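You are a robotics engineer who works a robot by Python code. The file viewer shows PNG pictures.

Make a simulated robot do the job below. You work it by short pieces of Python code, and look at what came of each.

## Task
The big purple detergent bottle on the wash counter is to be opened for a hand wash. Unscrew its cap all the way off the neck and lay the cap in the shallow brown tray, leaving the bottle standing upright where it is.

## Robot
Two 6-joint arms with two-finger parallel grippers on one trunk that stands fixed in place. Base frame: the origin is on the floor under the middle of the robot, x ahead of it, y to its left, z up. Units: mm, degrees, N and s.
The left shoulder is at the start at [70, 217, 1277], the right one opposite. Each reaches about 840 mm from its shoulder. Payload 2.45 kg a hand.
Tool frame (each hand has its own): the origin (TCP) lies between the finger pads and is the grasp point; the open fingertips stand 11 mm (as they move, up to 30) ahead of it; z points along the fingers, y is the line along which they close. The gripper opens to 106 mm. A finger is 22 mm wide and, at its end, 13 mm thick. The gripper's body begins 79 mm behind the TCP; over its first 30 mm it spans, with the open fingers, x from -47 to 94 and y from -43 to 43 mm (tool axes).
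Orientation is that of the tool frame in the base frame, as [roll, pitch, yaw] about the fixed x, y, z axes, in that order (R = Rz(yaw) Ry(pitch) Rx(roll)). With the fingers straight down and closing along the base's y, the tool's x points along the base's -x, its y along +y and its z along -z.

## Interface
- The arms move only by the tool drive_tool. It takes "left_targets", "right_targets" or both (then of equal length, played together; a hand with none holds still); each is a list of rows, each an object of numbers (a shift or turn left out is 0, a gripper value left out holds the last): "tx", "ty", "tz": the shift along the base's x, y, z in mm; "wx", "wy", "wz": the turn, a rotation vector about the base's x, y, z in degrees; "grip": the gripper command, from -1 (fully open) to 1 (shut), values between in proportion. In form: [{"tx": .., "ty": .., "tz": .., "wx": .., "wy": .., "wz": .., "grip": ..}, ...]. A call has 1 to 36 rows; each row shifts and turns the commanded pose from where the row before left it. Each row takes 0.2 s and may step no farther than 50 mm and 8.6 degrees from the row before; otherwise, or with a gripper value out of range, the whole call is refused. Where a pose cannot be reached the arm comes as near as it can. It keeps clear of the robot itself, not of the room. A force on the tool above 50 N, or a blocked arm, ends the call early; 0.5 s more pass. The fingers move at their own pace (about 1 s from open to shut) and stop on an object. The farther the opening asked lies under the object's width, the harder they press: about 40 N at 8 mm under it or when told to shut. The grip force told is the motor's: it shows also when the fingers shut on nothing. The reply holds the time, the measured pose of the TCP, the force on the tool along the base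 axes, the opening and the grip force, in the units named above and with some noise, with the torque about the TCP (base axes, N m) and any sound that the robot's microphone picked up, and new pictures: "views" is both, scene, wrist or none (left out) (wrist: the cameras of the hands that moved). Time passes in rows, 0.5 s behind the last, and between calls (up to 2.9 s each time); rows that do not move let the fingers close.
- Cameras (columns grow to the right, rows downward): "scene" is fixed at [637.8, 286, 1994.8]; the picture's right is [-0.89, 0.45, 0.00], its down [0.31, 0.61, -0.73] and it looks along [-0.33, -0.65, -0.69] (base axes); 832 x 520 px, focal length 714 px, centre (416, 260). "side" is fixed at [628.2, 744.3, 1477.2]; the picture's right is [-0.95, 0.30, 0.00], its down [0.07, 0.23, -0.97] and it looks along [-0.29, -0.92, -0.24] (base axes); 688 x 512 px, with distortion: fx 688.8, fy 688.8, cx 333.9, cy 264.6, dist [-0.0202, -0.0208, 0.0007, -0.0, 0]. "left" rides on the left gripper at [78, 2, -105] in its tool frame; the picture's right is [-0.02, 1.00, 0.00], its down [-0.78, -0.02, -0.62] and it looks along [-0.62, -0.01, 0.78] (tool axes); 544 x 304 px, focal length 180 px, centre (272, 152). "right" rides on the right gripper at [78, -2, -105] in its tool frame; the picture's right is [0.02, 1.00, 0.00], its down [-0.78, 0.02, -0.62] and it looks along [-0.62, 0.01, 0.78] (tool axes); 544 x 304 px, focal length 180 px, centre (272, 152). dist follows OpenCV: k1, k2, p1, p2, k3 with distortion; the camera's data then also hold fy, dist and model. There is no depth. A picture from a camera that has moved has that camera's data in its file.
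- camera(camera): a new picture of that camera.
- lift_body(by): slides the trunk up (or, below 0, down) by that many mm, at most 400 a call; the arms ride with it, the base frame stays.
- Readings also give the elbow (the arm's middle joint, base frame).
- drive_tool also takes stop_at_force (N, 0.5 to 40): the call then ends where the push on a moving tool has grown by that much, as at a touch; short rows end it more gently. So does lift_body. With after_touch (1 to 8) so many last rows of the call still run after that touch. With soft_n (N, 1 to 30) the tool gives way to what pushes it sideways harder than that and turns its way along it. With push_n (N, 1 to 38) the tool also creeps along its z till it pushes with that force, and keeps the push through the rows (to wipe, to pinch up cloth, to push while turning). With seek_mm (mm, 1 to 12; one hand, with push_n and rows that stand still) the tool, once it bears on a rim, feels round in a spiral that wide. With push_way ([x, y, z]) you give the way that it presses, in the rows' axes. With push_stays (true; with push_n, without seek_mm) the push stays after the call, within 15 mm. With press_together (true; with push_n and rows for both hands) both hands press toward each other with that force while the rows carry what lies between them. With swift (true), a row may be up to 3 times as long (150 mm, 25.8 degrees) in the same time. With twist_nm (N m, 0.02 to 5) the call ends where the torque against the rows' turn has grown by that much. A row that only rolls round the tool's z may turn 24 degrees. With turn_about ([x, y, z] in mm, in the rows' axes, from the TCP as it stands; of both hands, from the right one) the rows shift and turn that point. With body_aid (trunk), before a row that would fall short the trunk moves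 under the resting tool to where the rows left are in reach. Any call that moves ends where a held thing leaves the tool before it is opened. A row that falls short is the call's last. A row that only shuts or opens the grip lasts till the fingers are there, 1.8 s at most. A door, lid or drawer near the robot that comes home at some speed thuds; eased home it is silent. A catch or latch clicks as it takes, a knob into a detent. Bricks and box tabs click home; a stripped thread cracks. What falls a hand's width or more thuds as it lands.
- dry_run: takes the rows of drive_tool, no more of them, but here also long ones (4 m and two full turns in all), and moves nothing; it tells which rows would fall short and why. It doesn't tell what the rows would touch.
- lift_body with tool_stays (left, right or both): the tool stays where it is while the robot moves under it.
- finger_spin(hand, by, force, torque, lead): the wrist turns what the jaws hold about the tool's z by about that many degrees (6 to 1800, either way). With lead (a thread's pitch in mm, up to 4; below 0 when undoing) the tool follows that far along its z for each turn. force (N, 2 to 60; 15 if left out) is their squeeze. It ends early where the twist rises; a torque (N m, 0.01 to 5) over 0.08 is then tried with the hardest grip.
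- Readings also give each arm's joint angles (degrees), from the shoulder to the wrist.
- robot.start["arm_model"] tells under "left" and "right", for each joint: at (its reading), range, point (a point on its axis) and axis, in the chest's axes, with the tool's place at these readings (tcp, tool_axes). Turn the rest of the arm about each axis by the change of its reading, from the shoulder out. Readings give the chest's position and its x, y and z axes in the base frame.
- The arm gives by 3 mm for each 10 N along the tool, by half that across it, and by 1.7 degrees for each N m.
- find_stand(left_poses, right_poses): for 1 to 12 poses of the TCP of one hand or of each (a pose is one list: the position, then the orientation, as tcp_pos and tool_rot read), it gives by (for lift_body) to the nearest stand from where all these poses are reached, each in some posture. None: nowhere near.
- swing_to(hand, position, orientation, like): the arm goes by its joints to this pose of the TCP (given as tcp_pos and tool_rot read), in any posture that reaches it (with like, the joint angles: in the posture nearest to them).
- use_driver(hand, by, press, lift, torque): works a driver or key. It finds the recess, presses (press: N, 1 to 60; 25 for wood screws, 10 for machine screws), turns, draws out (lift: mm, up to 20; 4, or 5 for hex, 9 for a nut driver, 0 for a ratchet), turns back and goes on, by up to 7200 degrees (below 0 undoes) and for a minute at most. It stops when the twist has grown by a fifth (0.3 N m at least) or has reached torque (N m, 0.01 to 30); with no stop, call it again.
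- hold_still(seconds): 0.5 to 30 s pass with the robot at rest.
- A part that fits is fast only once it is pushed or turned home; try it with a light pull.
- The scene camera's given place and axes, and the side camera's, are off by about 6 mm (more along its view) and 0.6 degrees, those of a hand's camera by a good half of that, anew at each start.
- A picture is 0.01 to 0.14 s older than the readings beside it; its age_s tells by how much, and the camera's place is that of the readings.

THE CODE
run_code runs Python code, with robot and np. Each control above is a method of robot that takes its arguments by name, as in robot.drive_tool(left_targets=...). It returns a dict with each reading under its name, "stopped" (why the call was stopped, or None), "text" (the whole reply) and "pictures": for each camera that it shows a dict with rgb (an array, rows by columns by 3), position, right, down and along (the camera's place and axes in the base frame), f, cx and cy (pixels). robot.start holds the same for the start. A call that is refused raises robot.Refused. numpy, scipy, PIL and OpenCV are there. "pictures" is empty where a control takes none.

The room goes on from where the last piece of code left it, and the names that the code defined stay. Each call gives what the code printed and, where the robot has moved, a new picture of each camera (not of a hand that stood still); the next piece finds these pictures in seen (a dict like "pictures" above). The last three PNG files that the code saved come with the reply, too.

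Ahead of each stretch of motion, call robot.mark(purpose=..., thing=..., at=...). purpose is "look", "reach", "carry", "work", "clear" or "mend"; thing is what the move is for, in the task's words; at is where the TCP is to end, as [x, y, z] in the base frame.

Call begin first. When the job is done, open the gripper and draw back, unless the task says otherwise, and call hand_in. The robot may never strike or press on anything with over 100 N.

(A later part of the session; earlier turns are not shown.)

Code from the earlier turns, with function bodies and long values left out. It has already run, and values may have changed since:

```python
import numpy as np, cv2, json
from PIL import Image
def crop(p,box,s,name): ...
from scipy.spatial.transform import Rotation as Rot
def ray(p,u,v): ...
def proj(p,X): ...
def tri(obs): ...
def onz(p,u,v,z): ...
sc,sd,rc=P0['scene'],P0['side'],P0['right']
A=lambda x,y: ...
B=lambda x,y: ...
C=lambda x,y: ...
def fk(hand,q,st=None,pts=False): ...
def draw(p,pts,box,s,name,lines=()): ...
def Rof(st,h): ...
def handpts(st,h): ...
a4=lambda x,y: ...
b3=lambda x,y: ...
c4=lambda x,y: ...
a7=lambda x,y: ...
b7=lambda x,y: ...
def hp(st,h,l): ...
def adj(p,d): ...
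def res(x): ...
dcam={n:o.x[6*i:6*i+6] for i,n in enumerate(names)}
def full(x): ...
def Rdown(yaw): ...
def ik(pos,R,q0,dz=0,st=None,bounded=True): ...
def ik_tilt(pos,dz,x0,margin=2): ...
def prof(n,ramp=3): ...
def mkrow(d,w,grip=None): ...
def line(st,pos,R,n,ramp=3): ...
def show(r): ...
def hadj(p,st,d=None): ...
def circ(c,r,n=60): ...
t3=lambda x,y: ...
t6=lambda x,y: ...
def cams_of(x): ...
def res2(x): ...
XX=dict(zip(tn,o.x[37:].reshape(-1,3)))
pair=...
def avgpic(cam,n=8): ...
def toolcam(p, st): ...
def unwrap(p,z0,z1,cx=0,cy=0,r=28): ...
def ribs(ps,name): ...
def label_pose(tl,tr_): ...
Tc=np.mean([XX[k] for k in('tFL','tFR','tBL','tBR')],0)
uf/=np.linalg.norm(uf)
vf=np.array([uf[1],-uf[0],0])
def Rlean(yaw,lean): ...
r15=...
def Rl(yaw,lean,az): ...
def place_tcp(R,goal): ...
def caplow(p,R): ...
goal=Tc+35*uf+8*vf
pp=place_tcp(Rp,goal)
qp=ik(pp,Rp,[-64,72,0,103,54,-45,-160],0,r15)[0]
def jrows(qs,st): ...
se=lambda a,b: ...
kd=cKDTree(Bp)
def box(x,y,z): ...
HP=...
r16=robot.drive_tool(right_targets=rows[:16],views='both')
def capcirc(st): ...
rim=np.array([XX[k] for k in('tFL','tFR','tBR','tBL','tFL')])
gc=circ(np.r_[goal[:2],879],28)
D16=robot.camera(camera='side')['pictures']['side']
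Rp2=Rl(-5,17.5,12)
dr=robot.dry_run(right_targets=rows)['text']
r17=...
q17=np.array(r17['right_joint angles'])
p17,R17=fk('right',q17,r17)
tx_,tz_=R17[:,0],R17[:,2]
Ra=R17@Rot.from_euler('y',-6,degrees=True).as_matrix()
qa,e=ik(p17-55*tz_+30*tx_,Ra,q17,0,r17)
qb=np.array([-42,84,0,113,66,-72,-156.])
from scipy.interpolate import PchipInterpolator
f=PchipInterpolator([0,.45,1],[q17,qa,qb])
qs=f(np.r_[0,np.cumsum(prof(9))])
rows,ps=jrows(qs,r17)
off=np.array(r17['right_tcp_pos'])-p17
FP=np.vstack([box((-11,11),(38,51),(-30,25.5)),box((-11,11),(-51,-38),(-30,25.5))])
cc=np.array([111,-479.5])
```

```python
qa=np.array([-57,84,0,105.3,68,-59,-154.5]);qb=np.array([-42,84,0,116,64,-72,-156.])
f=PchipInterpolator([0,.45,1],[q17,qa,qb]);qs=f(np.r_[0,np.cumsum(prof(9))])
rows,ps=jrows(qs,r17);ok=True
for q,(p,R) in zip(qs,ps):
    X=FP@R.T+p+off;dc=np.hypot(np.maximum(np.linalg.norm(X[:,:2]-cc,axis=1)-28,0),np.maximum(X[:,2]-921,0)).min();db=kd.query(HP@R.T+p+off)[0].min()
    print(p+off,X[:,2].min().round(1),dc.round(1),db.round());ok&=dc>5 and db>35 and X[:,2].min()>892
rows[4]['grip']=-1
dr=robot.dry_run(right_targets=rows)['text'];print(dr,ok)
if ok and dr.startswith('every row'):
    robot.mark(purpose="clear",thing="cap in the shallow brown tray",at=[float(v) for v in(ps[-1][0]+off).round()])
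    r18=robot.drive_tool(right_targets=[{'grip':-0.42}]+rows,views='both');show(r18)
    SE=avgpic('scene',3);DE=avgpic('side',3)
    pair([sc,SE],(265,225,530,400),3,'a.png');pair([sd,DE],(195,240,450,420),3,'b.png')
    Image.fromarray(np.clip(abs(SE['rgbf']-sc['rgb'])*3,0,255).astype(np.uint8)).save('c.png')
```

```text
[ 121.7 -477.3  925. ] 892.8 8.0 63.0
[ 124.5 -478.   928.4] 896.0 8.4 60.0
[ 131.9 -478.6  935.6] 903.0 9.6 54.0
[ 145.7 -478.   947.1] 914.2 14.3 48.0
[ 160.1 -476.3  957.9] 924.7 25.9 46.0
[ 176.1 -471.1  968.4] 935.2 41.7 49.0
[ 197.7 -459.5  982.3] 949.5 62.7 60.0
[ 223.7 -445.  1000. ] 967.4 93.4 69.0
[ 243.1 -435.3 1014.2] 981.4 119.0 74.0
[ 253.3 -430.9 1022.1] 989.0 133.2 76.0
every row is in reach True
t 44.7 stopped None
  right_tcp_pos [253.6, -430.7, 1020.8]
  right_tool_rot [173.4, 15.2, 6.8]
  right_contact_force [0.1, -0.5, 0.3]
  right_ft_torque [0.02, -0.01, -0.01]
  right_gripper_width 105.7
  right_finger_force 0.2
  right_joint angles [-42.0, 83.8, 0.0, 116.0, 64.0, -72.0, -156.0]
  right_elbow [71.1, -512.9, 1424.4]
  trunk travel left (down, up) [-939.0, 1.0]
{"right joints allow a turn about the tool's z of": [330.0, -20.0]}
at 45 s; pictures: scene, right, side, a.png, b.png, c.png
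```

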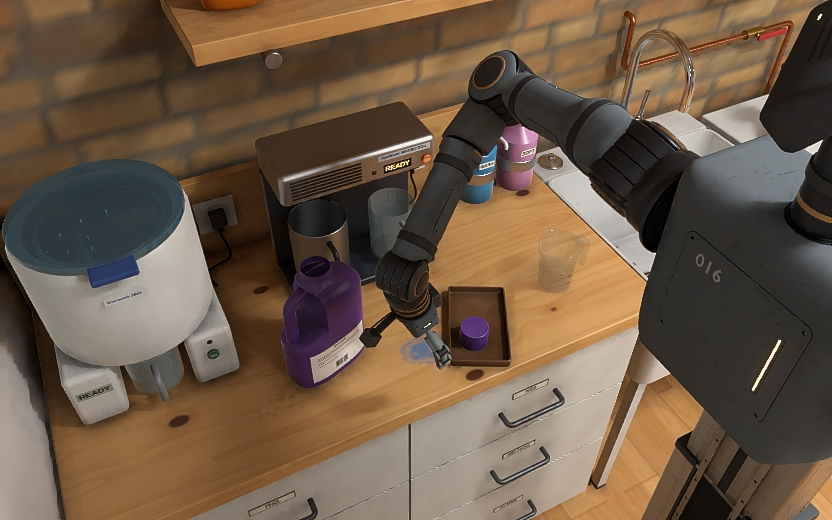

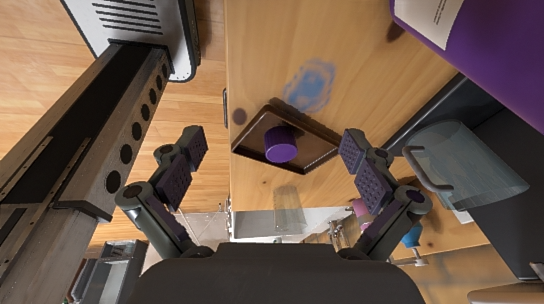

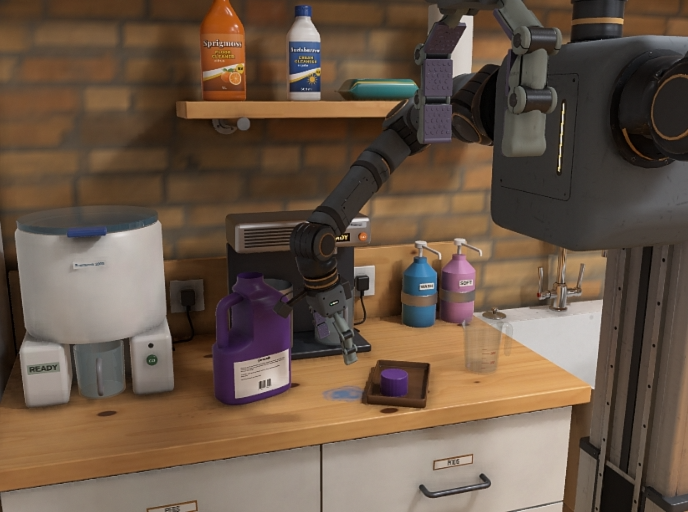

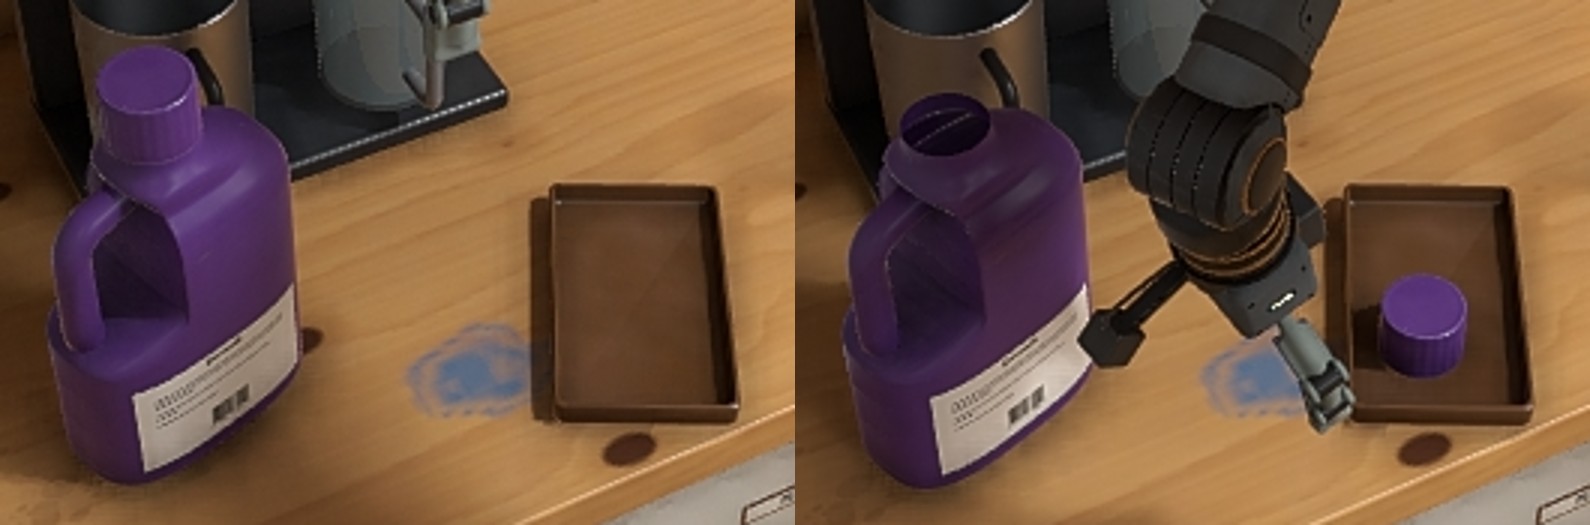

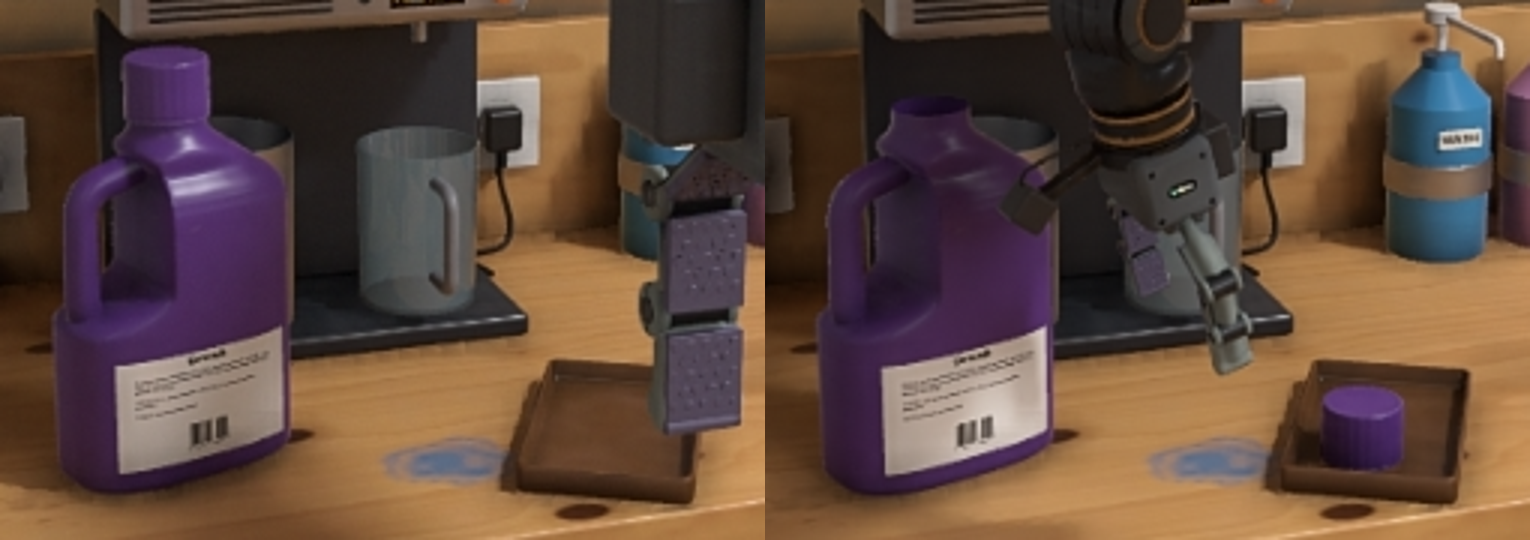

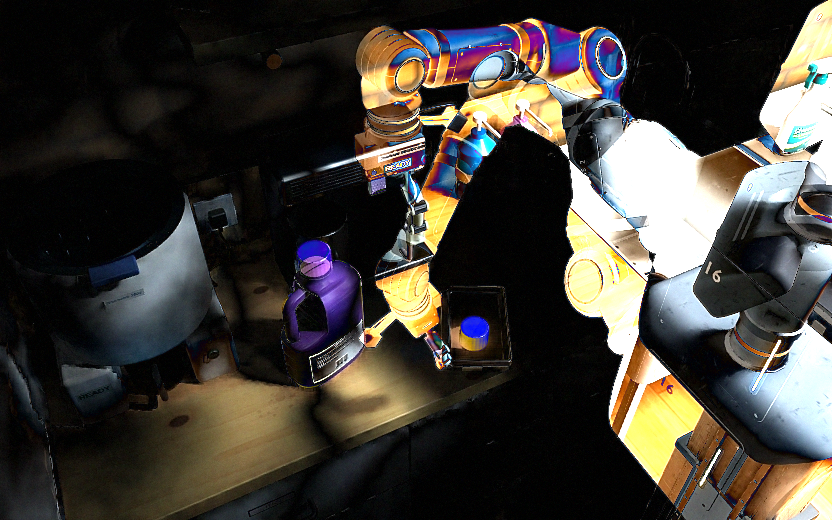

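Request:
hand_in()

```text
Handed in.
```

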